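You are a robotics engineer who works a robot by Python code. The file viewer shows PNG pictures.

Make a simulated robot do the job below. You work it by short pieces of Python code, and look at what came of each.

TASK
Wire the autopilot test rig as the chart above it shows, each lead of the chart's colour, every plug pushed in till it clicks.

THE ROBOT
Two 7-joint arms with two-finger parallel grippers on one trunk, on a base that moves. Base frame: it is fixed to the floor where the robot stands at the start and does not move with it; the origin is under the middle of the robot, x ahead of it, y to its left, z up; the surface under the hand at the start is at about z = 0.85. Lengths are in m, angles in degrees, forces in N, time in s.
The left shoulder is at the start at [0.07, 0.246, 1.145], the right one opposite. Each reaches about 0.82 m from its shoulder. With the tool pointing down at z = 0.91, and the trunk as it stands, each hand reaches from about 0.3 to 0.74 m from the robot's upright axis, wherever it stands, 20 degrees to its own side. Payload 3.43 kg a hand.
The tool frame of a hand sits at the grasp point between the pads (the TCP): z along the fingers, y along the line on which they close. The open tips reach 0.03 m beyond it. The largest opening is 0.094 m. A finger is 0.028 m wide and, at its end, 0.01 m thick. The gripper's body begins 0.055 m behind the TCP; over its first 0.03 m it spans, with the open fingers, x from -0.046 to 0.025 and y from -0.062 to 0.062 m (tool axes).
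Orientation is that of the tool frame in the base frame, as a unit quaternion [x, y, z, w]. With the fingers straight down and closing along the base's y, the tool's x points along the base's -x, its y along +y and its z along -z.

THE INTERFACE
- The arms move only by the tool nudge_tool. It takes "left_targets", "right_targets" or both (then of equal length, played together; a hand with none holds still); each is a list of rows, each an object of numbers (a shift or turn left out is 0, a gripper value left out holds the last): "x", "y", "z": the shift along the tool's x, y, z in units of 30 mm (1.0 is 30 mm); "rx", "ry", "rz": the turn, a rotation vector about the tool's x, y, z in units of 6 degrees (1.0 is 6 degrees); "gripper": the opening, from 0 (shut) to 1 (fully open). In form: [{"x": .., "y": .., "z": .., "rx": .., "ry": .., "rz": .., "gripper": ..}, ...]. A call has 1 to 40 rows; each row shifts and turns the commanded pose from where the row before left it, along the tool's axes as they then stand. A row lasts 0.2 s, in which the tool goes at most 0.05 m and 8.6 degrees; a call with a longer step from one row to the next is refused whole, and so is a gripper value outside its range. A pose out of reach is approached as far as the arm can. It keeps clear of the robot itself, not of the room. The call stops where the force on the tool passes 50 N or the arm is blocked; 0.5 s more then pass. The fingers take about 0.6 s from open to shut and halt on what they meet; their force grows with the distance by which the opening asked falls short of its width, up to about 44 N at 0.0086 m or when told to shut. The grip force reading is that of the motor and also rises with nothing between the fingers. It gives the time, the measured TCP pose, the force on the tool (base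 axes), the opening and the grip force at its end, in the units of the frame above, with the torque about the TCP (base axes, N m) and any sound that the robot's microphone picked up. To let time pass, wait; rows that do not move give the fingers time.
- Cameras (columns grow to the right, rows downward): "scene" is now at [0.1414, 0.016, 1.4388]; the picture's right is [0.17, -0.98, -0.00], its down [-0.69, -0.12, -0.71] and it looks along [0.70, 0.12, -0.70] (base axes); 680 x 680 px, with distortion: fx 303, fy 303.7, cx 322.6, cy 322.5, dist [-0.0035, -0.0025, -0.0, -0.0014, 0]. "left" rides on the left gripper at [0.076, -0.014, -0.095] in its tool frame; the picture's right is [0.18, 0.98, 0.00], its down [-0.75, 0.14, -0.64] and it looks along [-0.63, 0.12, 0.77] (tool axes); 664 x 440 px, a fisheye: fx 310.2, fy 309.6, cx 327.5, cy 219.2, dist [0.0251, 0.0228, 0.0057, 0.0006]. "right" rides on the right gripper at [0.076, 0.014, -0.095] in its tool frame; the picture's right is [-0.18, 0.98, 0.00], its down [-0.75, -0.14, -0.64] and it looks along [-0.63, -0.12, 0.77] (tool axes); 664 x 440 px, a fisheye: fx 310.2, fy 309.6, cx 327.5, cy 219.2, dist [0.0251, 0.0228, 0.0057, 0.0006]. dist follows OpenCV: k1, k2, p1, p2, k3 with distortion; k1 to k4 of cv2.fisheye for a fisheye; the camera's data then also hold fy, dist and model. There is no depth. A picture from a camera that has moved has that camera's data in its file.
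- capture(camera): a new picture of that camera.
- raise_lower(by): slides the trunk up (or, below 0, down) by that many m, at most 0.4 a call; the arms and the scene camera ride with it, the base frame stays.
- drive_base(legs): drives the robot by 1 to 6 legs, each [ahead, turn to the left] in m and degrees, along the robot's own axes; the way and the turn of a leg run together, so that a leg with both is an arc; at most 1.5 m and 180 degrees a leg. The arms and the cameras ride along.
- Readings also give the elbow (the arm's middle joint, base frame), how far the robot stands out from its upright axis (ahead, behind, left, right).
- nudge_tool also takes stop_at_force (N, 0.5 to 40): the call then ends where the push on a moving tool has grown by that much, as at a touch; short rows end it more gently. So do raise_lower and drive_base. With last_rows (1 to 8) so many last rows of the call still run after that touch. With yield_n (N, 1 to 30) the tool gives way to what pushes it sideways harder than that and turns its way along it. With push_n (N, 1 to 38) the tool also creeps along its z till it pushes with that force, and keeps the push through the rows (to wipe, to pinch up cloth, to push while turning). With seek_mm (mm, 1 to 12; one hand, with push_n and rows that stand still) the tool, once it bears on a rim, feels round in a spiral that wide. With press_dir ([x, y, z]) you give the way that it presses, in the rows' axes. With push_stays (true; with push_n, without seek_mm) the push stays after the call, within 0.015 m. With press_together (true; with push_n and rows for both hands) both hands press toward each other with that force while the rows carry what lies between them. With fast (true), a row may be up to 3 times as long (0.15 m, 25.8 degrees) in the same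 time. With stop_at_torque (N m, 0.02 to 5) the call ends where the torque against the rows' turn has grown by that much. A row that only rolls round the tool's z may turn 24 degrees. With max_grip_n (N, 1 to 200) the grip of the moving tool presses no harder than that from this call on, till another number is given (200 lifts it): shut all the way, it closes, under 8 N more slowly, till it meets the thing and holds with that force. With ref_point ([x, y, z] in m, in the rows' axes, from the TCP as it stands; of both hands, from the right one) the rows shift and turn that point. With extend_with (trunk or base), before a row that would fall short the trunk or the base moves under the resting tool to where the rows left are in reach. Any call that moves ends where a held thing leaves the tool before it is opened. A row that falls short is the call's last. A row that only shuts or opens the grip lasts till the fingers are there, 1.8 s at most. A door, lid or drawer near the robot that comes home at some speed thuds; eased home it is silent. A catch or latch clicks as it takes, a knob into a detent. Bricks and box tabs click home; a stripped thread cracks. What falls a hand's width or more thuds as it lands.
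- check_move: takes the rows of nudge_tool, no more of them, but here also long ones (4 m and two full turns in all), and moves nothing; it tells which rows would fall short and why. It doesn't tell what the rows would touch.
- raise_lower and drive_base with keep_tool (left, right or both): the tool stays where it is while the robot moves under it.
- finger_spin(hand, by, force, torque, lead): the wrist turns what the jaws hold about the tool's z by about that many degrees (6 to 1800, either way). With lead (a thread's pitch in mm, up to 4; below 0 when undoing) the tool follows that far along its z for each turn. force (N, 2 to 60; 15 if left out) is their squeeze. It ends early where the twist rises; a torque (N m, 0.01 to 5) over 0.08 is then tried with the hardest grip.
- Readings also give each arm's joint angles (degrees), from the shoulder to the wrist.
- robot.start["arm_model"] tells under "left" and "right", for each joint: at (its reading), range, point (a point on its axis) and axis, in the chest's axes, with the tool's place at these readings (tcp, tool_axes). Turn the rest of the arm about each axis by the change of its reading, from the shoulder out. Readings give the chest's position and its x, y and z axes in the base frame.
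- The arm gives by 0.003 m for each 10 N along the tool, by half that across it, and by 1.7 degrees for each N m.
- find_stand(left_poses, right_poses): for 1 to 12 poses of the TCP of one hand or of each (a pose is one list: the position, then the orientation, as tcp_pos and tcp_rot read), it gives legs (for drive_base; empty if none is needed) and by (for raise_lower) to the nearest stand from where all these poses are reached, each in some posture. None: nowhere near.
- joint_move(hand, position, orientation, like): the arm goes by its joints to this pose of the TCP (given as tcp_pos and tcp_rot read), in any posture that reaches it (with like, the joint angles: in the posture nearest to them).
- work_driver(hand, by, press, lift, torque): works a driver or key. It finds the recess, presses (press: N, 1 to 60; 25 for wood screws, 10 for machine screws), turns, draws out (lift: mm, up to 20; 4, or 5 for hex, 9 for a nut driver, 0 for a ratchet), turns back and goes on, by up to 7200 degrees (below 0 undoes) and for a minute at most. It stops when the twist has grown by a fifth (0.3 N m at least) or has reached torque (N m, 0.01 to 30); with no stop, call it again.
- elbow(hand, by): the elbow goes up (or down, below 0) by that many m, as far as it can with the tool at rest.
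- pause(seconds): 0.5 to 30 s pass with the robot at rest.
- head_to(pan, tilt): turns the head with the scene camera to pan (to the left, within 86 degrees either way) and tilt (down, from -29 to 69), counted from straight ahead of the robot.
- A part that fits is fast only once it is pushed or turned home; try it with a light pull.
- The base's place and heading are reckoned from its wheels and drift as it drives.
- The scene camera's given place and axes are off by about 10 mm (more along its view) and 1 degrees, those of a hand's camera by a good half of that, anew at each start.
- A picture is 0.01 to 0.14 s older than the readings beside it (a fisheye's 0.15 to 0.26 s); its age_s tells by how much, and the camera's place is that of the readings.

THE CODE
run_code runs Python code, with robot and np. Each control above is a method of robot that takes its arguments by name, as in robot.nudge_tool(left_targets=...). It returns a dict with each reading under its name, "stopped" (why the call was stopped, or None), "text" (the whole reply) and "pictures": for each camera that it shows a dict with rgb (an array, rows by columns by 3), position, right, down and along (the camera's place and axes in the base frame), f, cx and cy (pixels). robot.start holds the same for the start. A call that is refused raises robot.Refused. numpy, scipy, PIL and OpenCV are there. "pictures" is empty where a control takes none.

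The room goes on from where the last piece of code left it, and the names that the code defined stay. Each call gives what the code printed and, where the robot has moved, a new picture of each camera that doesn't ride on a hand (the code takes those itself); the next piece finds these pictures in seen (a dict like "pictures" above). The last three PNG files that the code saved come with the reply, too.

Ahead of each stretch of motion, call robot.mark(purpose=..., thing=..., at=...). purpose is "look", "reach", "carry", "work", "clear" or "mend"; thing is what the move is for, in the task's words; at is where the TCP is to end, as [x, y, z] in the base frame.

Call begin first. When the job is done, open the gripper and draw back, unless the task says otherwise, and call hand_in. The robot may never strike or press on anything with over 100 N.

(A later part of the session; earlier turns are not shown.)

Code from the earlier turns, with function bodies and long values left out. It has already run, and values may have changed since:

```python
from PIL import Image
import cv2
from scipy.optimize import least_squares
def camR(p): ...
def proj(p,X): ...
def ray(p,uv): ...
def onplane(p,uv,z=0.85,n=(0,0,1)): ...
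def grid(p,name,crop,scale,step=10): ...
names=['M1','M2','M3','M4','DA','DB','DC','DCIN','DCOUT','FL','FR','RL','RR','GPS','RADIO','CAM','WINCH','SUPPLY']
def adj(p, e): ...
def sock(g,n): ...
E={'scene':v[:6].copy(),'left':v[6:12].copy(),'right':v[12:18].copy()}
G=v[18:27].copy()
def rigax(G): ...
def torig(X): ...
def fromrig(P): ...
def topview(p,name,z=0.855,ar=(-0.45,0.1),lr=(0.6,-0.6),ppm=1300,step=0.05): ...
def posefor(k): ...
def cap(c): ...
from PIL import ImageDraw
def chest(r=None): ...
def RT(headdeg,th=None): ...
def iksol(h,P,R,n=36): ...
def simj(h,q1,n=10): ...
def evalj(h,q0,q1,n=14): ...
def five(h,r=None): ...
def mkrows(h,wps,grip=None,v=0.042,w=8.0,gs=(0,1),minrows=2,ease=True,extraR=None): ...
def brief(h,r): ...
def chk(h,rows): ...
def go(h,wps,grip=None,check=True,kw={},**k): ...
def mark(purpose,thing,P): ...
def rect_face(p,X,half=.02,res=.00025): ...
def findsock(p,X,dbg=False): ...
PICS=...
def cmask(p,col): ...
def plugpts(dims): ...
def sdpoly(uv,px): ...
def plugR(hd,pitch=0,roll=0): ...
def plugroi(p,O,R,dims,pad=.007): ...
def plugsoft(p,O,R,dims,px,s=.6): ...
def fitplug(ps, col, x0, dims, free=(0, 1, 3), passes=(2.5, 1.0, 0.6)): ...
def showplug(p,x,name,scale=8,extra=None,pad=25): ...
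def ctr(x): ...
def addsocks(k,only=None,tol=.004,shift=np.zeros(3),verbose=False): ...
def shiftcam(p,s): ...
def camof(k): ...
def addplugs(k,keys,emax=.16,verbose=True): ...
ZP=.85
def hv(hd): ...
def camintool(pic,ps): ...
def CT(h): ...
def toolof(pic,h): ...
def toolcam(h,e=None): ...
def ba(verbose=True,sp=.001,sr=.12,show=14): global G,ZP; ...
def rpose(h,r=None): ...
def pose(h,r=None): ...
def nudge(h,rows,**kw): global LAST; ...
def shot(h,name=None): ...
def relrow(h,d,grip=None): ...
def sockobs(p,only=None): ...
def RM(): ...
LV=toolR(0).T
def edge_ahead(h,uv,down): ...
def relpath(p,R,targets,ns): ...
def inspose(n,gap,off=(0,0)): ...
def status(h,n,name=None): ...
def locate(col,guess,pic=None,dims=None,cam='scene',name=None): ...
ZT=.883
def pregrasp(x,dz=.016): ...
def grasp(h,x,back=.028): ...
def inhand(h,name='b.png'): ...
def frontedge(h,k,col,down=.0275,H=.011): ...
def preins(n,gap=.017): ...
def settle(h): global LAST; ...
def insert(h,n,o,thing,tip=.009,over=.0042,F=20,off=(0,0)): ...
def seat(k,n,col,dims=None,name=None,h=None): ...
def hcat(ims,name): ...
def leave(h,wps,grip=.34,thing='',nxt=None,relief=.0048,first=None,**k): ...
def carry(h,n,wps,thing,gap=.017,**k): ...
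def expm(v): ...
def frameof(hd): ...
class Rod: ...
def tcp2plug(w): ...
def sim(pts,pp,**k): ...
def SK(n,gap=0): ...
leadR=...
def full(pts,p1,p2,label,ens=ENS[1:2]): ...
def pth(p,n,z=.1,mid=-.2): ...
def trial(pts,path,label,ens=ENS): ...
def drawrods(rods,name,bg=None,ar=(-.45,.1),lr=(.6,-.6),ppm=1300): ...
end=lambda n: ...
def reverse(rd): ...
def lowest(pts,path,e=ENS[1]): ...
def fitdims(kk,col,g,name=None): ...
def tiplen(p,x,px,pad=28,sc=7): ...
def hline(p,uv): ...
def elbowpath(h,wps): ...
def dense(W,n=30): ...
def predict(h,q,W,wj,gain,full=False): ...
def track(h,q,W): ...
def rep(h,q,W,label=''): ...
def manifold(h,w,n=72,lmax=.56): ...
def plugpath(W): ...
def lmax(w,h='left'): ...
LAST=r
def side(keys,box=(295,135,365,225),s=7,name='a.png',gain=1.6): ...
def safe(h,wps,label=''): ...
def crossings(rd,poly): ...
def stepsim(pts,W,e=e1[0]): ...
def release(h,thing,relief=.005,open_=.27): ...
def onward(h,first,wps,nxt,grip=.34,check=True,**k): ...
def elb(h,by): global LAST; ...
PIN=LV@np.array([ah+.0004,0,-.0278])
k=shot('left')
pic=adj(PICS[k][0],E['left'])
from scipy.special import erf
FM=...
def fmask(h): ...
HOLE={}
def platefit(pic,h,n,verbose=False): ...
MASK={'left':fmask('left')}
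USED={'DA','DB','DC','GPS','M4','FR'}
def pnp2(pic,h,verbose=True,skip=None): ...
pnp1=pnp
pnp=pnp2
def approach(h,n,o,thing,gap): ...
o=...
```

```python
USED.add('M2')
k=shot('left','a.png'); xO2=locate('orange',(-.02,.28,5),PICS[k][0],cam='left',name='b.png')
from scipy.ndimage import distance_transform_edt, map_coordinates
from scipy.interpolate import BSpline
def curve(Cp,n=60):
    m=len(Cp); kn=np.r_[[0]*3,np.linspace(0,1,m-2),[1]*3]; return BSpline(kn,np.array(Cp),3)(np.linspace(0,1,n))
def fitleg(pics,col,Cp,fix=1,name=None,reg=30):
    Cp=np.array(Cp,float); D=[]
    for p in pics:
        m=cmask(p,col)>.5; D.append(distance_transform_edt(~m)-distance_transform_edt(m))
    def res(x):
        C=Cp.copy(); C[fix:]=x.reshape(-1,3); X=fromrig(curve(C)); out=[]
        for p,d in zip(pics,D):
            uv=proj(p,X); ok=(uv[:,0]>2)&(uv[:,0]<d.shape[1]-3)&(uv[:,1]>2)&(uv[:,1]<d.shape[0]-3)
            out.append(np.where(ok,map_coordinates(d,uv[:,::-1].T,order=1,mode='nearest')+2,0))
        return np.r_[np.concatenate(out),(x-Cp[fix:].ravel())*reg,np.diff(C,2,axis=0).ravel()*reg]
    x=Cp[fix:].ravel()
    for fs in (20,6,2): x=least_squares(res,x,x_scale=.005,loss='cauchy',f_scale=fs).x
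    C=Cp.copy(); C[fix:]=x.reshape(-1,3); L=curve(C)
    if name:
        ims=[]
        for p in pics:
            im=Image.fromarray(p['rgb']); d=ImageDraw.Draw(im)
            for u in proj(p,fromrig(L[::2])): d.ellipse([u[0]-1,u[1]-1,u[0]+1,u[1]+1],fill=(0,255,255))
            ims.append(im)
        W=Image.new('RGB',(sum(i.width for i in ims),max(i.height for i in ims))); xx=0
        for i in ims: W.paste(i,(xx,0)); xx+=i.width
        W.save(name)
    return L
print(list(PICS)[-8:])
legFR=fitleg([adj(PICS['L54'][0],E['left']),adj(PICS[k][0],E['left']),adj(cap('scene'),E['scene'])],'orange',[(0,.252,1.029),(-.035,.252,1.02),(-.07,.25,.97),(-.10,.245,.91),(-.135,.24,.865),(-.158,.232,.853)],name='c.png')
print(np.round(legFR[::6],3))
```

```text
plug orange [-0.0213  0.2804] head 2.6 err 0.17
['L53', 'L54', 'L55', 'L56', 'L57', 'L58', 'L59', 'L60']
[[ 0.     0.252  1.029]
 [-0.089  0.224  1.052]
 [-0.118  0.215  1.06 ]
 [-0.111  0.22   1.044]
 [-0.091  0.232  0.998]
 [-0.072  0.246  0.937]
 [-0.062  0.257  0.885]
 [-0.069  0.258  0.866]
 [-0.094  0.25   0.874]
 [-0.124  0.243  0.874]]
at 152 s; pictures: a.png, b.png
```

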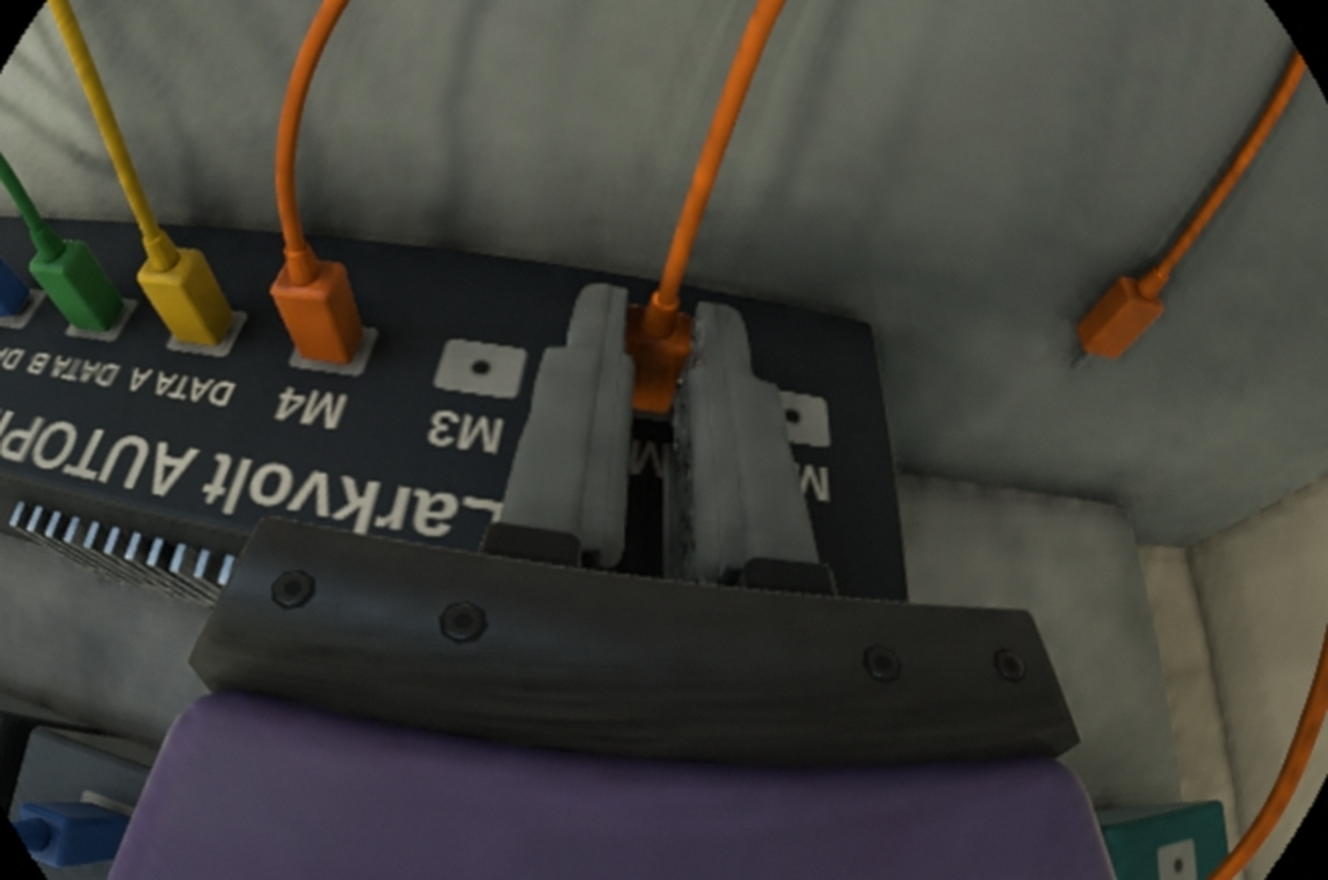

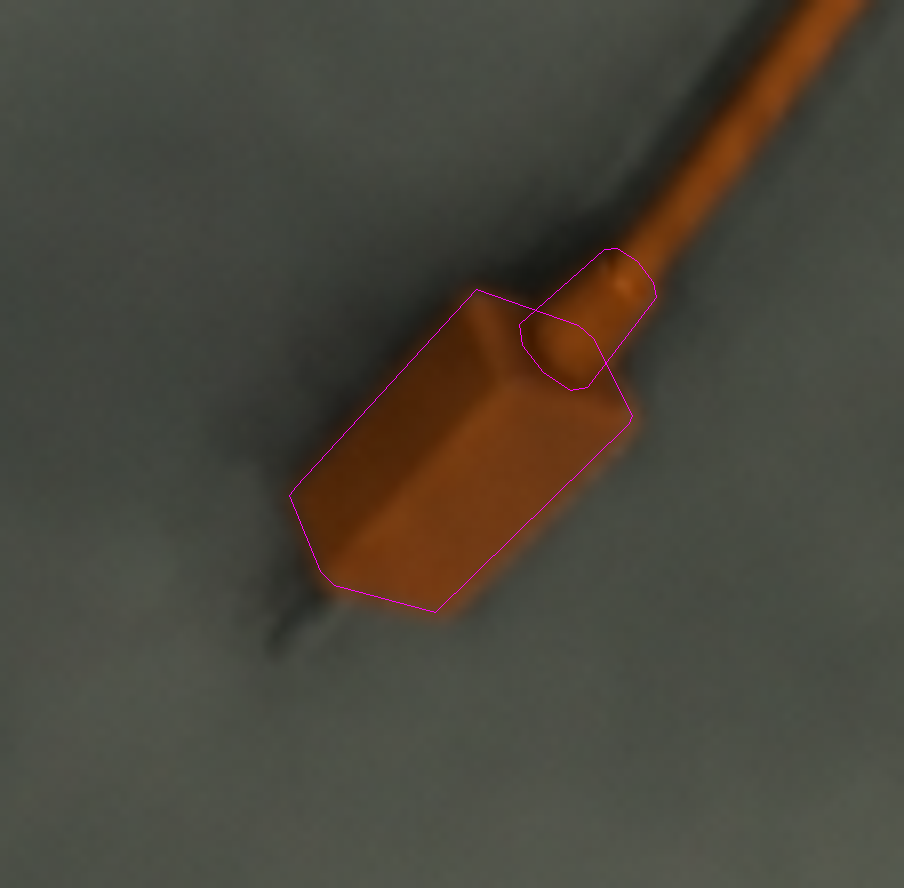

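```python
def tri(pA,uA,pB,uB):
    uA=np.array(uA,float); t=np.linspace(0,len(uA)-1,400); UA=np.c_[np.interp(t,range(len(uA)),uA[:,0]),np.interp(t,range(len(uA)),uA[:,1])]
    rA=ray(pA,UA); out=[]
    for u in uB:
        rb=ray(pB,np.array([u],float))[0]; best=None
        for ra in rA:
            s=np.linalg.lstsq(np.c_[ra,-rb],pB['position']-pA['position'],rcond=None)[0]; X=pA['position']+s[0]*ra; Y=pB['position']+s[1]*rb; e=np.linalg.norm(X-Y)
            if s.min()>0 and (best is None or e<best[0]): best=(e,(X+Y)/2)
        out.append(np.r_[torig(best[1])[0],best[0]])
    return np.array(out)
legFR=tri(adj(PICS['L54'][0],E['left']),np.array([(995,545),(1005,500),(1008,450),(1000,390),(985,330),(970,260),(960,190),(950,110),(940,40),(937,0)])/2,
 adj(PICS['L55'][0],E['left']),np.array([(1120,875),(1160,830),(1200,750),(1235,620),(1262,500),(1278,370),(1287,240),(1293,130),(1295,70),(1283,25)])/2)
print(np.round(legFR,3))
sc=cap('scene'); topview(adj(sc,E['scene']),'a.png',ZP,(-.42,.12),(.6,-.05),2000)
```

```text
[[-0.038  0.249  1.019  0.   ]
 [-0.053  0.247  1.008  0.   ]
 [-0.07   0.242  0.99   0.   ]
 [-0.087  0.236  0.967  0.   ]
 [-0.101  0.234  0.948  0.   ]
 [-0.115  0.234  0.927  0.   ]
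 [-0.129  0.235  0.905  0.   ]
 [-0.144  0.236  0.886  0.   ]
 [-0.151  0.236  0.877  0.003]
 [-0.153  0.236  0.87   0.012]]
at 152 s; pictures: a.png
```

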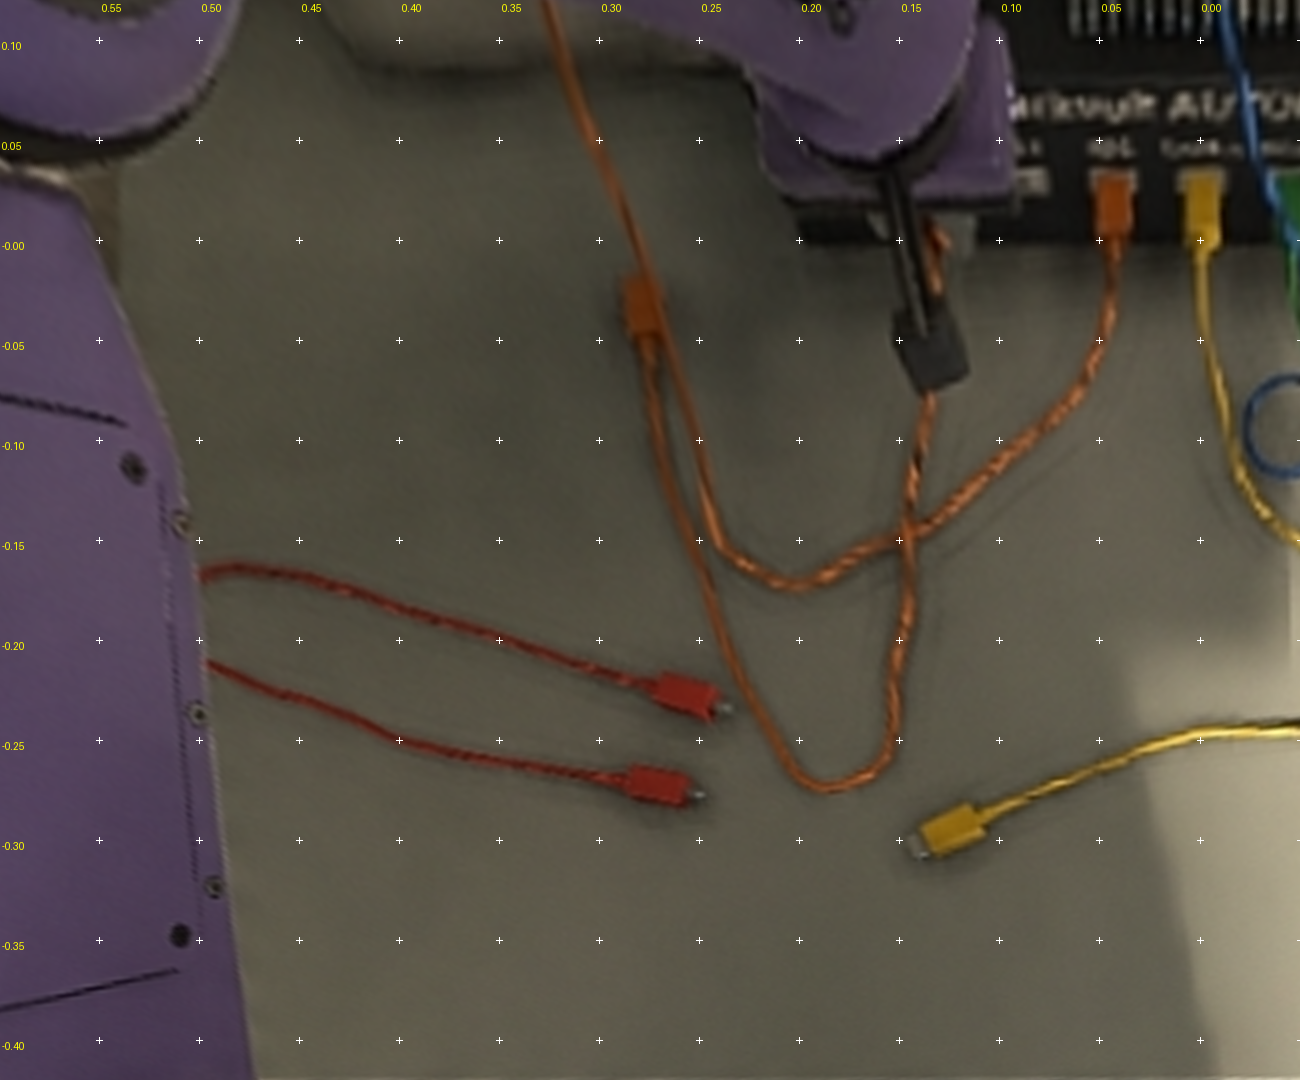

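```python
def densify(L,step=.004):
    L=np.array(L,float)[:,:3]; d=np.r_[0,np.cumsum(np.linalg.norm(np.diff(L,axis=0),axis=1))]; s=np.arange(0,d[-1],step); return np.c_[[np.interp(s,d,L[:,i]) for i in range(3)]].T
def clear(h,W,legs,op=.032,verbose=True):
    X=fromrig(np.concatenate([densify(L) for L in legs])); out=[]; sy=-1 if h=='left' else 1
    boxes={'fing':((-.014,-op/2-.012,-.055),(.014,op/2+.012,.03)),'body':((-.046,-.058,-.13),(.025,.058,-.055)),'wrist':((-.045,-.045,-.27),(.045,.045,-.13)),'cam':((.058,sy*.014-.016,-.118),(.096,sy*.014+.016,-.08)),'arm':((.03,-.012,-.16),(.085,.012,-.11))}
    for w in dense(W):
        Y=(X-fromrig(w[:3])[0])@RT(w[3],w[4]); d={}
        for n,(lo,hi) in boxes.items():
            e=np.maximum(np.array(lo)-Y,Y-np.array(hi)); d[n]=(np.linalg.norm(np.maximum(e,0),axis=1)+np.minimum(e.max(1),0)).min()
        n=min(d,key=d.get); out.append((round(d[n]*1000),n))
    if verbose: print(' '.join('%d%s'%(a,b[0]) for a,b in out))
    return out
legFR=np.r_[[[.035,.252,1.029],[0,.252,1.029]],legFR[:,:3]]
h='left'; f=five(h); first=(f[0]-.022,f[1],f[2]+.036,f[3],f[4]); pg=pregrasp(xO2); g=pg[:2]+(ZT,)+pg[3:]
wR=[(-.12,.16,1.0,0,20),(-.14,.25,1.0,1,20),(-.105,.318,.965,2,20),(-.058,.312,.92,2.6,20),pg]
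wF=[(g[0]-.002,g[1]+.012,.90,2,20),(-.058,.318,.95,1,20),(-.055,.335,1.04,0,20)]
W=[tuple(f),first]+wR+[g]; clear(h,W,[legFR]); Q,el=rep(h,LAST['left_joint angles'],W)
W=[g]+wF+[preins('FL',.024),preins('FL',0)]; clear(h,W,[legFR],.015); Q,el=rep(h,Q[-1],W); qFL=Q[-1]
```

```text
54b 54b 59b 64b 67b 64f 56f 47f 34f 26f 28f 29f 28f 27f 39f 49b 35b 18b 10b 6b -8b -24b -21b
 margins [ 21  17 136  20 122 143 122] q6 [-21.  -7.] elb l max 0.326 end [119  10   0  94 -39  -7  39] [-0.28  0.29  1.35]
-21b -14b -6b 2b 9b 16b 32b 50b 64f 65f 66f 65f 65f 65f
 margins [ 24  33 138  41 123 122 133] q6 [-42.  -7.] elb l max 0.381 end [137  29   9  86 -30 -42  27] [-0.35  0.38  1.41]
at 152 s; pictures: none, as the robot has not moved
```

```python
first=release('left','orange plug in M2',relief=.0065)
r=onward('left',first,wR,'second orange lead, second plug',v=.038)
k=shot('left','a.png'); xO2=locate('orange',(xO2[0],xO2[1],xO2[3]),PICS[k][0],cam='left',name='b.png')
```

```text
cam-cmd [ 7.6 -0.1 -0.3] [ 0.   -0.63  0.04] read-cam [ 0.2 -1.1 -0.3]
 margins [ 21  16 136  20 122 143 122] q6 [-21.  -7.] elb l max 0.325 end [122  11   0  97 -39  -8  39] [-0.29  0.29  1.36]
   cam-cmd [ 0.5  0.7 -1.7] [ 0.22  0.17 -0.26] read-cam [ 0.6 -0.8  0.5]
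left t=156.4 stop: None | pose [-0.0488  0.2799  0.8973  2.3766 19.8423] F [-0.3, 0.4, 0.2] w 0.0316 g 0.1 q [122  11   1  96 -41  -9  41] elb [-0.29  0.29  1.36]
   >> left joints allow a turn about the tool's z of: [240.0, -230.0]
   >> stops so far: 1
plug orange [-0.0225  0.2794] head 3.3 err 0.13
at 156 s; pictures: scene, a.png, b.png
```

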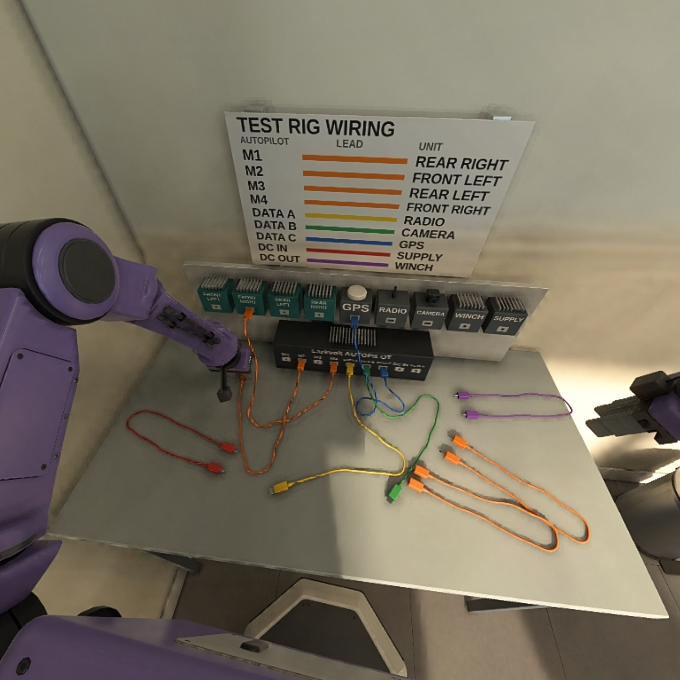

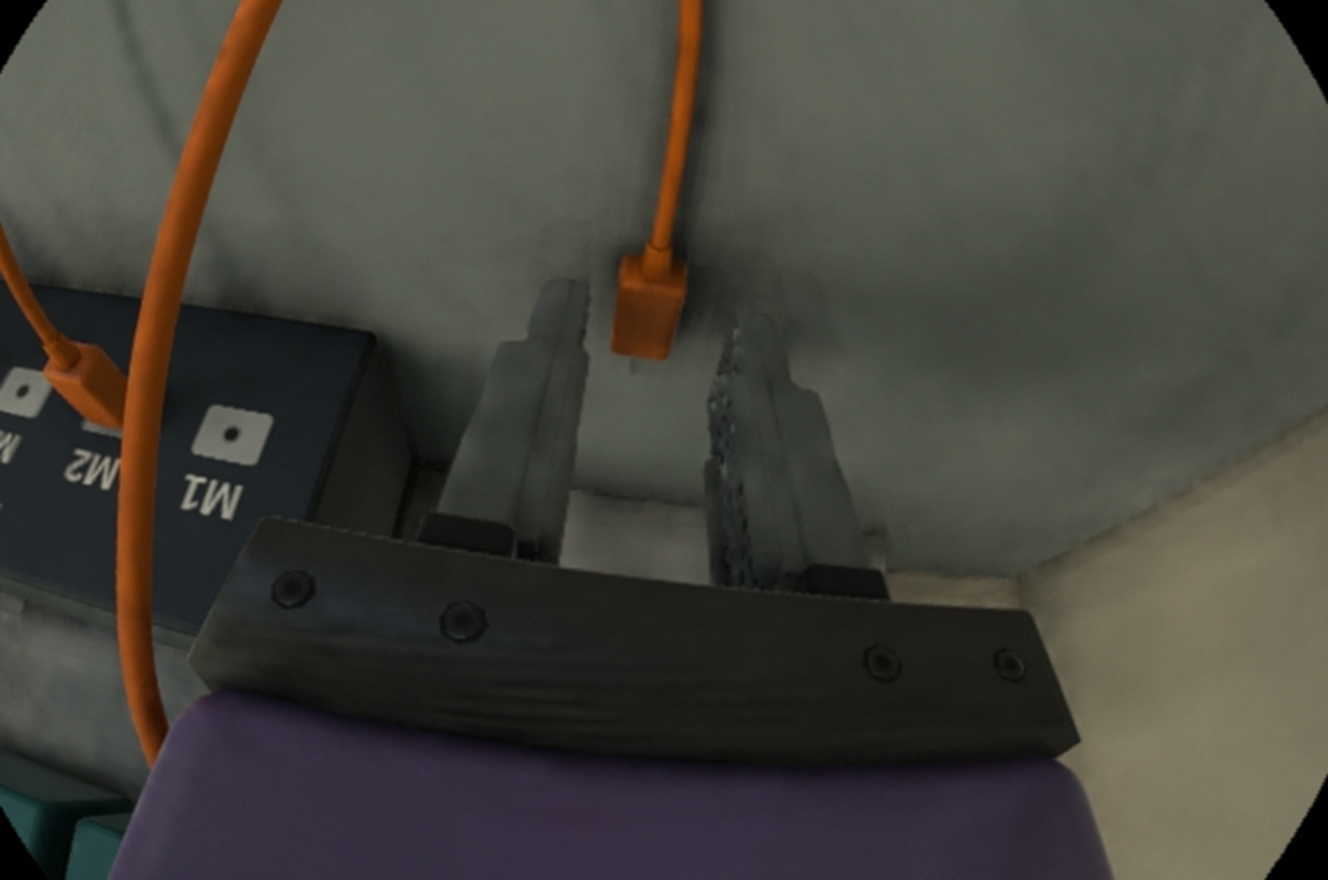

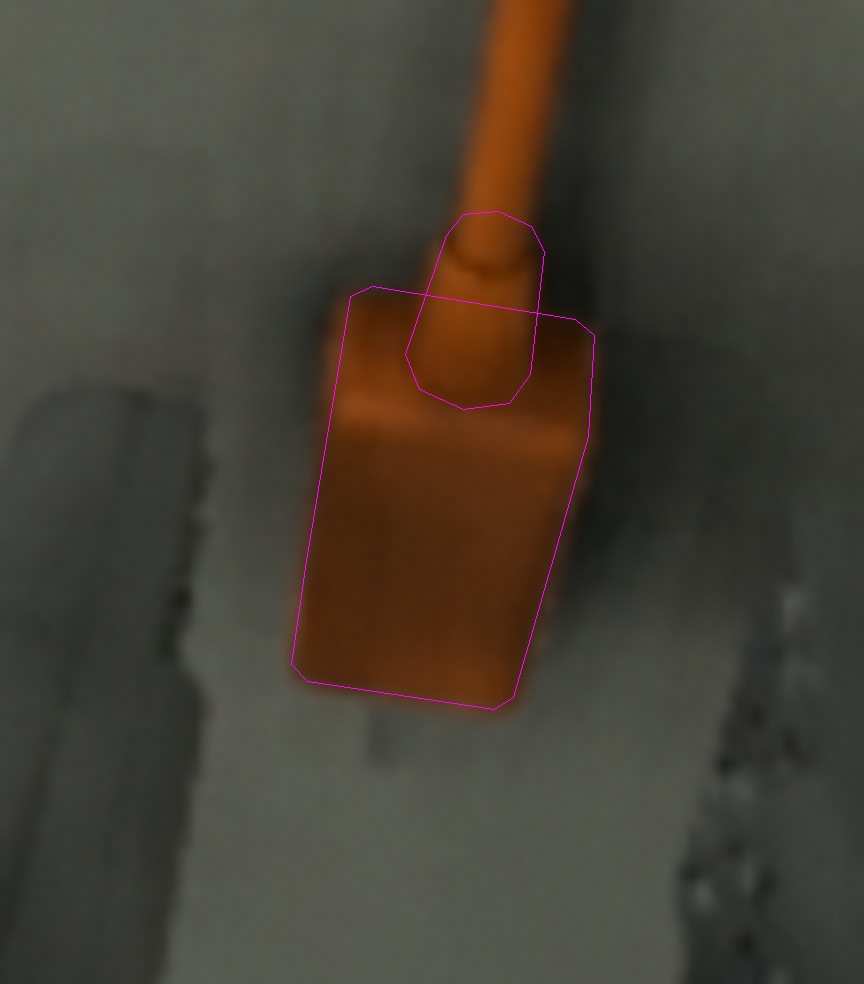

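```python
r=grasp('left',xO2); k=inhand('left'); ah=frontedge('left',k,'orange',down=.0278); PIN=LV@np.array([ah+.0004,0,-.0278])
f=five('left'); wF=[(f[0]-.002,f[1]+.012,.90,2,20),(-.058,.318,.95,1,20),(-.055,.335,1.04,0,20)]
print(safe('left',wF+[preins('FL',.024),preins('FL',0)]))
```

```text
cam-cmd [ 0.1 -1.2  7.4] [-0.22 -0.42 -0.02] read-cam [ 0.4 -1.  -1.9]
left t=159.2 stop: None | pose [-0.0504  0.2766  0.8848  3.2633 20.4034] F [-0.3, -0.2, -0.1] w 0.0146 g 44.3 q [120   9   0  96 -41  -6  41] elb [-0.28  0.29  1.36]
   >> left joints allow a turn about the tool's z of: [250.0, -230.0]
   >> a touch in row 9; it went on from row 11
   >> stops so far: 1
front edge v 204.6 ahead 0.0288
 margins [ 23  32 137  40 121 122 130] q6 [-42.  -6.] elb l max 0.385 end [138  30  10  87 -31 -42  28] [-0.35  0.38  1.4 ]
True
at 159 s; pictures: scene, b.png
```

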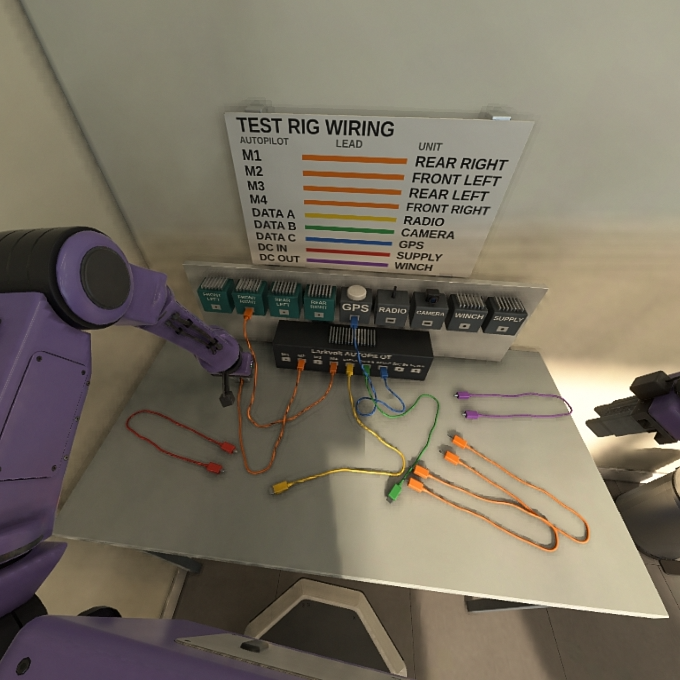

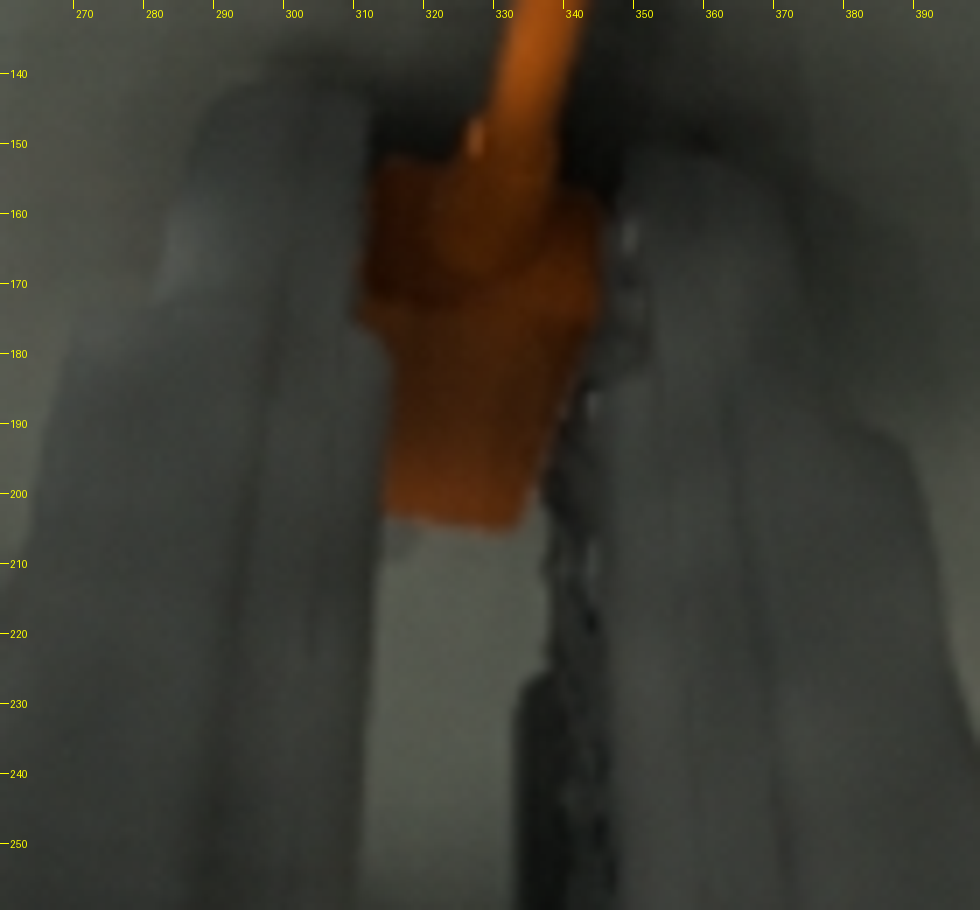

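```python
o=carry('left','FL',wF,'orange lead from M2, second plug to FRONT LEFT',gap=.024); ah=frontedge('left',o[3],'orange',down=.0278)
```

```text
cam-cmd [ 1.9 -0.4 -0.9] [-0.05  0.16  0.3 ] read-cam [ 0.1 -0.3  0.2]
left t=161.7 stop: None | pose [-0.0161  0.3357  1.0559  0.2963 19.8409] F [0.7, -0.2, 0.0] w 0.0146 g 44.4 q [142  29   6  94 -33 -39  29] elb [-0.36  0.38  1.42]
   >> left joints allow a turn about the tool's z of: [230.0, -200.0]
   >> stops so far: 1
pnp ['M3', 'FL', 'RL'] res 0.09 corr [ 0.6 -0.5 -1.2] [ 0.09 -0.03  0.01]
L63 plug front - socket mm [-23.77  -0.03  -1.06] tip [ 0.01 -1.1 ] rot [-0.08  0.24  0.26]
front edge v 205.2 ahead 0.0293
at 162 s; pictures: scene, a.png, b.png
```

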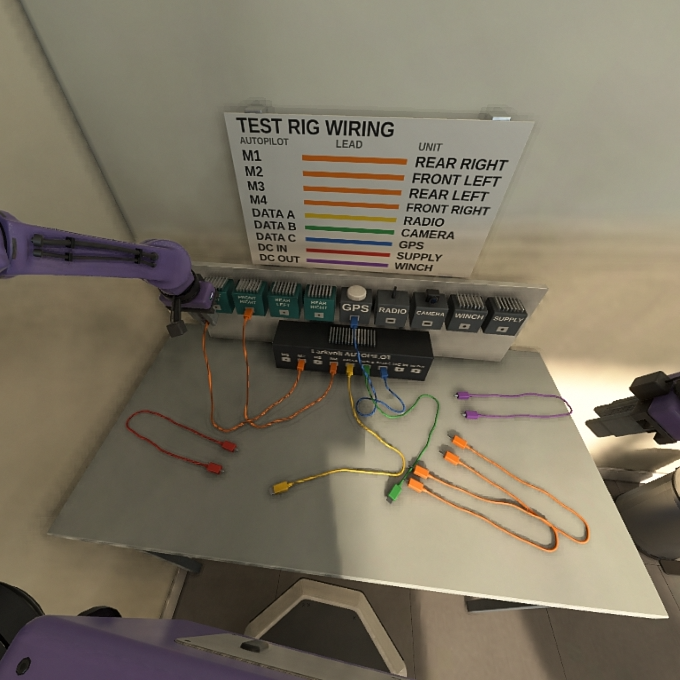

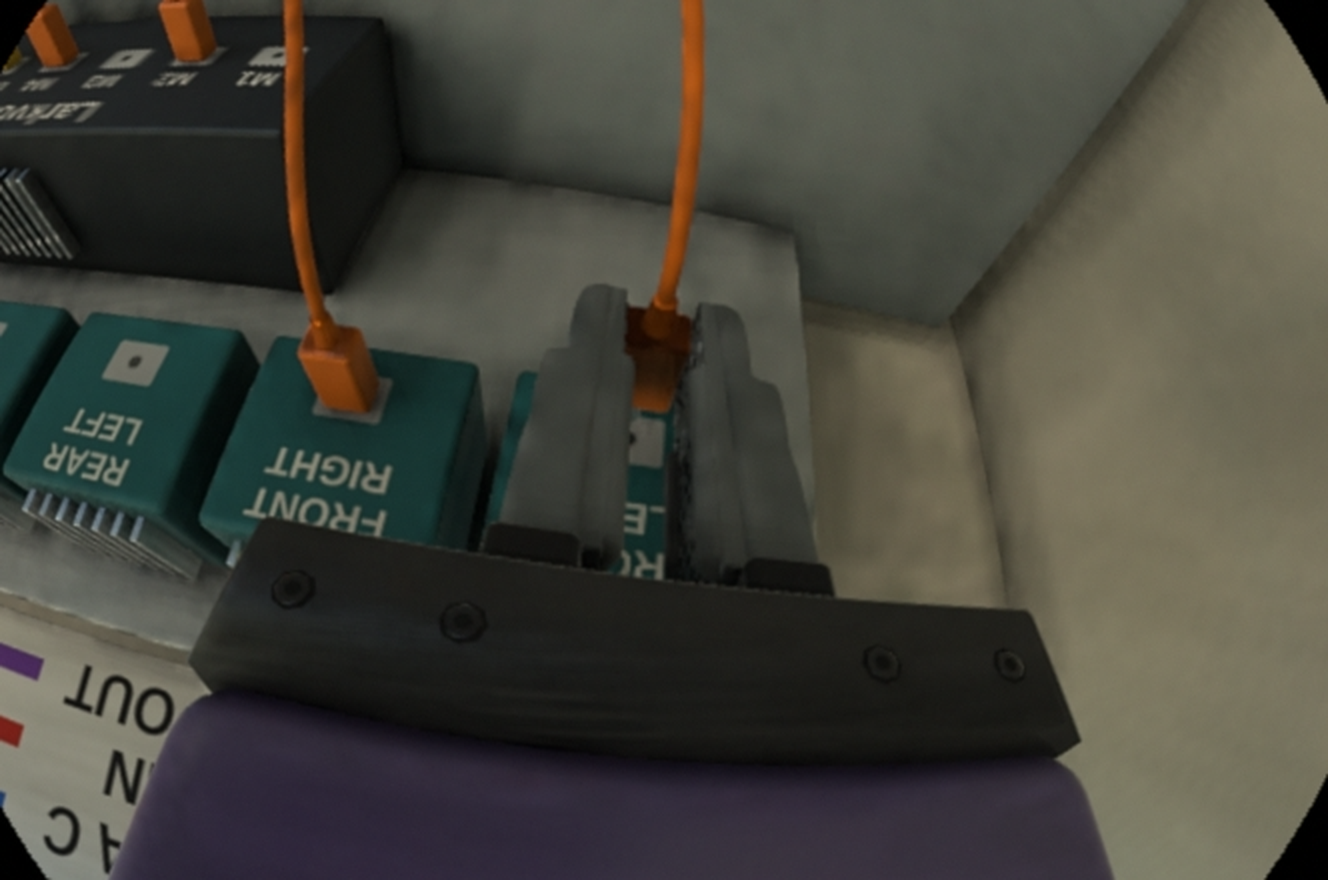

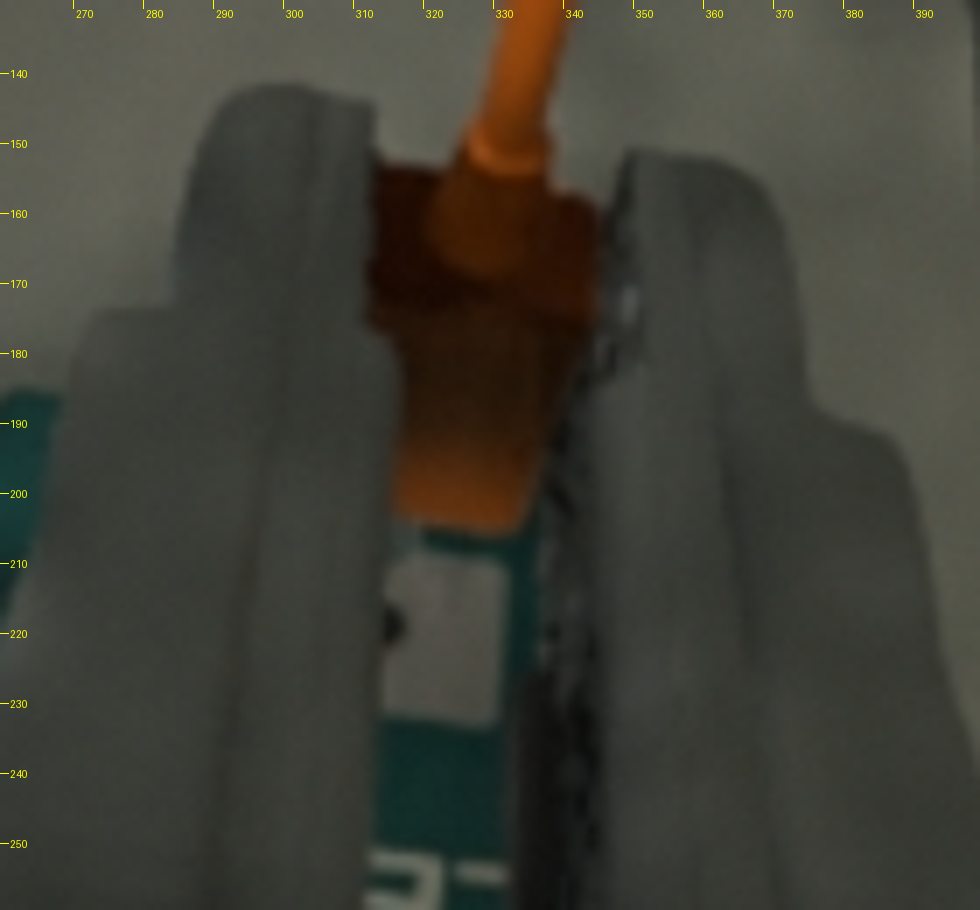

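```python
o=insert('left','FL',o,'orange plug into FRONT LEFT',tip=.015,over=.0074,F=22)
```

```text
cam-cmd [-8.4  1.1  1.6] [-0.08  0.38 -0.38] read-cam [ 0.1 -1.3 -1.6]
left t=165.6 stop: None | pose [ 0.0065  0.3369  1.0585 -0.3385 19.7025] F [-13.6, -5.1, 0.7] w 0.0146 g 44.0 q [137  29  10  86 -30 -42  27] elb [-0.34  0.38  1.4 ]
   >> left joints allow a turn about the tool's z of: [220.0, -200.0]
   >> heard: snap
   >> stops so far: 1
pnp ['RL'] res 0.02 corr [ 0.2 -1.3 -0.1] [0.03 0.   0.04]
L64 plug front - socket mm [-0.46  0.66  0.28] tip [0.61 0.23] rot [-0.02  0.33 -0.36]
at 166 s; pictures: scene, b.png
```

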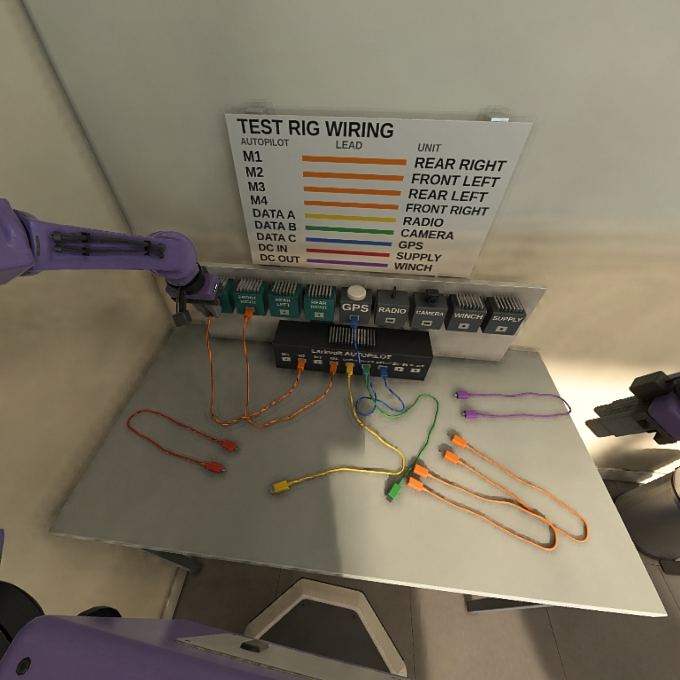

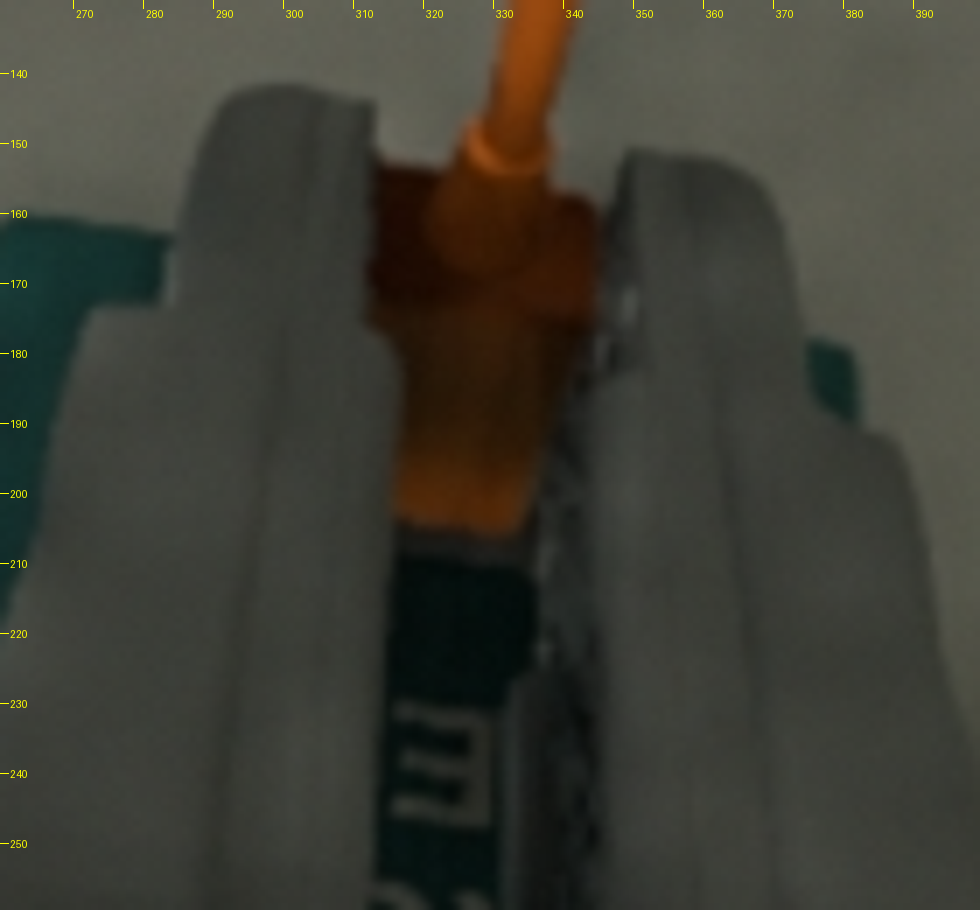

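```python
USED.add('FL'); sc=cap('scene'); topview(adj(sc,E['scene']),'a.png',ZP)
xR1=locate('red',(-.278,.26,-98),sc); xR2=locate('red',(-.233,.245,-105),sc)
def best(h,w):
    S=manifold(h,w,36); S=[s for s in S if s[1][0]>50 and s[1][0]<170]
    if not S: return None
    m,q,e=max(S,key=lambda s:s[0]); return int(m),np.round(q).astype(int).tolist(),np.round(e,2).tolist()
def gp(a,l,hd,z=ZT): t=np.array([a,l])-.028*hv(hd)[:2]; return (t[0],t[1],z,hd,20)
for h,nm,w in [('right','M3',preins('M3',0)),('right','M1',preins('M1',0)),('right','RR',preins('RR',0)),('right','RL',preins('RL',0)),('left','DCIN',preins('DCIN',0)),
  ('left','C2',gp(-.2,-.17,-75)),('left','D2',gp(-.15,-.27,-75)),('right','Yf',gp(-.305,.14,115)),('right','Rf a',gp(-.39,.21,140)),('right','Rf b',gp(-.09,.15,60)),('right','Rf c',gp(-.3,.25,115)),
  ('left','R1',gp(xR1[0],xR1[1],xR1[3])),('left','R2',gp(xR2[0],xR2[1],xR2[3]))]:
    print(h,nm,best(h,w))
print(np.round(leadR,3))
```

```text
plug red [-0.2752  0.2578] head -98.1 err 0.17
plug red [-0.2281  0.2429] head -103.4 err 0.19
right M3 (10, [72, -12, 93, 44, -100, -84, 82], [-0.31, -0.16, 1.15])
right M1 None
right RR (5, [90, -17, 89, 34, -77, -91, 76], [-0.31, -0.14, 1.24])
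right RL None
left DCIN (8, [75, -14, 88, 39, -95, -83, 87], [-0.29, 0.14, 1.16])
left C2 (30, [60, 8, 93, 86, -99, -79, 30], [-0.3, 0.25, 1.1])
left D2 (4, [66, -19, 90, 45, -90, -70, 13], [-0.32, 0.12, 1.13])
right Yf (32, [60, 9, 90, 95, -85, -84, -10], [-0.33, -0.27, 1.09])
right Rf a (15, [54, -8, 89, 85, -82, -94, -24], [-0.35, -0.18, 1.07])
right Rf b (19, [67, -4, 90, 60, -92, -71, 22], [-0.32, -0.21, 1.13])
right Rf c (9, [62, -13, 87, 70, -82, -80, -13], [-0.33, -0.16, 1.11])
left R1 (20, [113, 85, 33, 123, -72, -59, -48], [-0.48, 0.54, 1.23])
left R2 (30, [128, 22, -6, 114, 29, -27, -134], [-0.31, 0.35, 1.38])
[[-0.233  0.245]
 [-0.223  0.277]
 [-0.196  0.355]
 [-0.172  0.425]
 [-0.158  0.475]
 [-0.163  0.505]
 [-0.185  0.516]
 [-0.206  0.497]
 [-0.222  0.445]
 [-0.245  0.385]
 [-0.27   0.293]
 [-0.279  0.26 ]]
at 166 s; pictures: a.png
```

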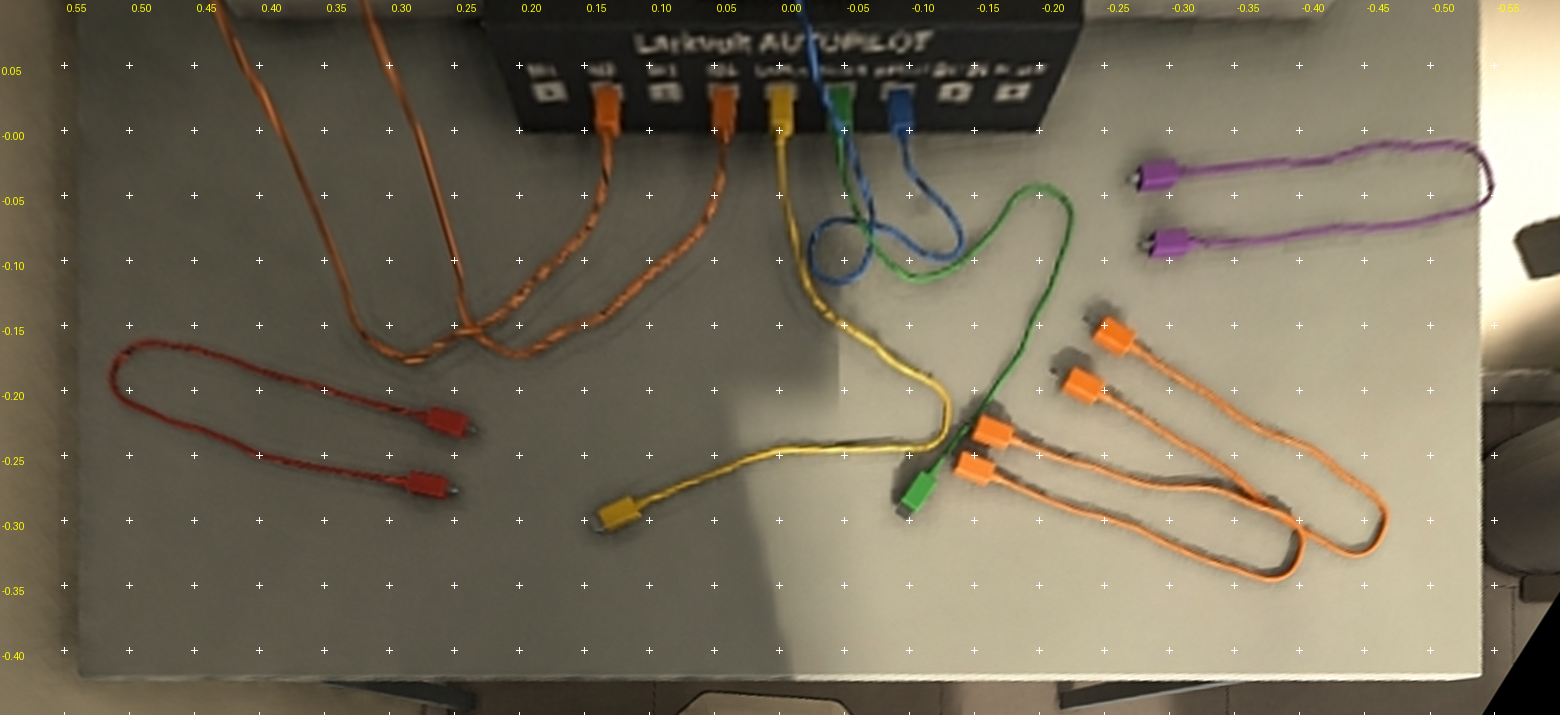

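```python
leadR=np.array([[-.2281,.2429],[-.219,.277],[-.198,.35],[-.176,.425],[-.163,.475],[-.168,.503],[-.188,.514],[-.21,.495],[-.226,.45],[-.25,.40],[-.270,.295],[-.2752,.2578]])
t=preins('DCIN',.02); tt=preins('DCIN',0)
g2=gp(xR2[0],xR2[1],xR2[3]); g1=gp(xR1[0],xR1[1],xR1[3])
end=[(-.14,-.115,.99,-12,20),(-.095,-.126,.945,0,20),t,tt]
c2={'R2 low':(leadR,[g2,(-.225,.255,.93,-100,20),(-.225,.15,.97,-85,20),(-.2,0,1.0,-50,20)]+end),
'R2 high':(leadR,[g2,(-.225,.26,.93,-100,20),(-.21,.2,1.05,-85,20),(-.18,.05,1.08,-50,20)]+end),
'R2 hi turn':(leadR,[g2,(-.225,.26,.93,-100,20),(-.21,.21,1.04,-65,20),(-.18,.06,1.08,-25,20)]+end),
'R1 low':(leadR[::-1],[g1,(-.275,.27,.93,-95,20),(-.28,.15,.97,-85,20),(-.23,0,1.0,-50,20)]+end),
'R1 high':(leadR[::-1],[g1,(-.275,.27,.93,-95,20),(-.27,.2,1.03,-85,20),(-.22,.05,1.06,-50,20)]+end),
'R1 turn':(leadR[::-1],[g1,(-.275,.27,.93,-95,20),(-.28,.2,1.0,-60,20),(-.24,.05,1.03,-25,20)]+end)}
outs=[]
for nm,(L,W) in c2.items(): outs+=trial(L,plugpath(W),nm)[1:2]
drawrods(outs,'a.png')
```

```text
R2 low [-0.396, 0.211, 0.005, 142.0, 0.0] [-0.398, 0.207, 0.005, 141.0, 0.0] [-0.385, 0.222, 0.005, 138.0, 0.0] bight [-0.16  0.07  0.  ]
R2 high [-0.38, 0.232, 0.005, 134.0, 0.0] [-0.388, 0.222, 0.005, 136.0, 0.0] [-0.38, 0.229, 0.005, 134.0, 0.0] bight [-0.16  0.07  0.  ]
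R2 hi turn [-0.396, 0.217, 0.005, 136.0, 0.0] [-0.405, 0.203, 0.005, 139.0, 0.0] [-0.4, 0.209, 0.005, 137.0, 0.0] bight [-0.17  0.06  0.  ]
R1 low [-0.094, 0.152, 0.005, 42.0, 0.0] [-0.092, 0.165, 0.005, 46.0, 0.0] [-0.112, 0.17, 0.005, 51.0, 0.0] bight [-0.27 -0.05  0.  ]
R1 high [-0.08, 0.181, 0.005, 45.0, 0.0] [-0.072, 0.174, 0.005, 43.0, 0.0] [-0.09, 0.171, 0.005, 47.0, 0.0] bight [-0.26 -0.04  0.  ]
R1 turn [-0.128, 0.203, 0.005, 58.0, 0.0] [-0.126, 0.202, 0.005, 59.0, 0.0] [-0.148, 0.209, 0.005, 65.0, 0.0] bight [-0.26 -0.04  0.  ]
at 166 s; pictures: a.png
```

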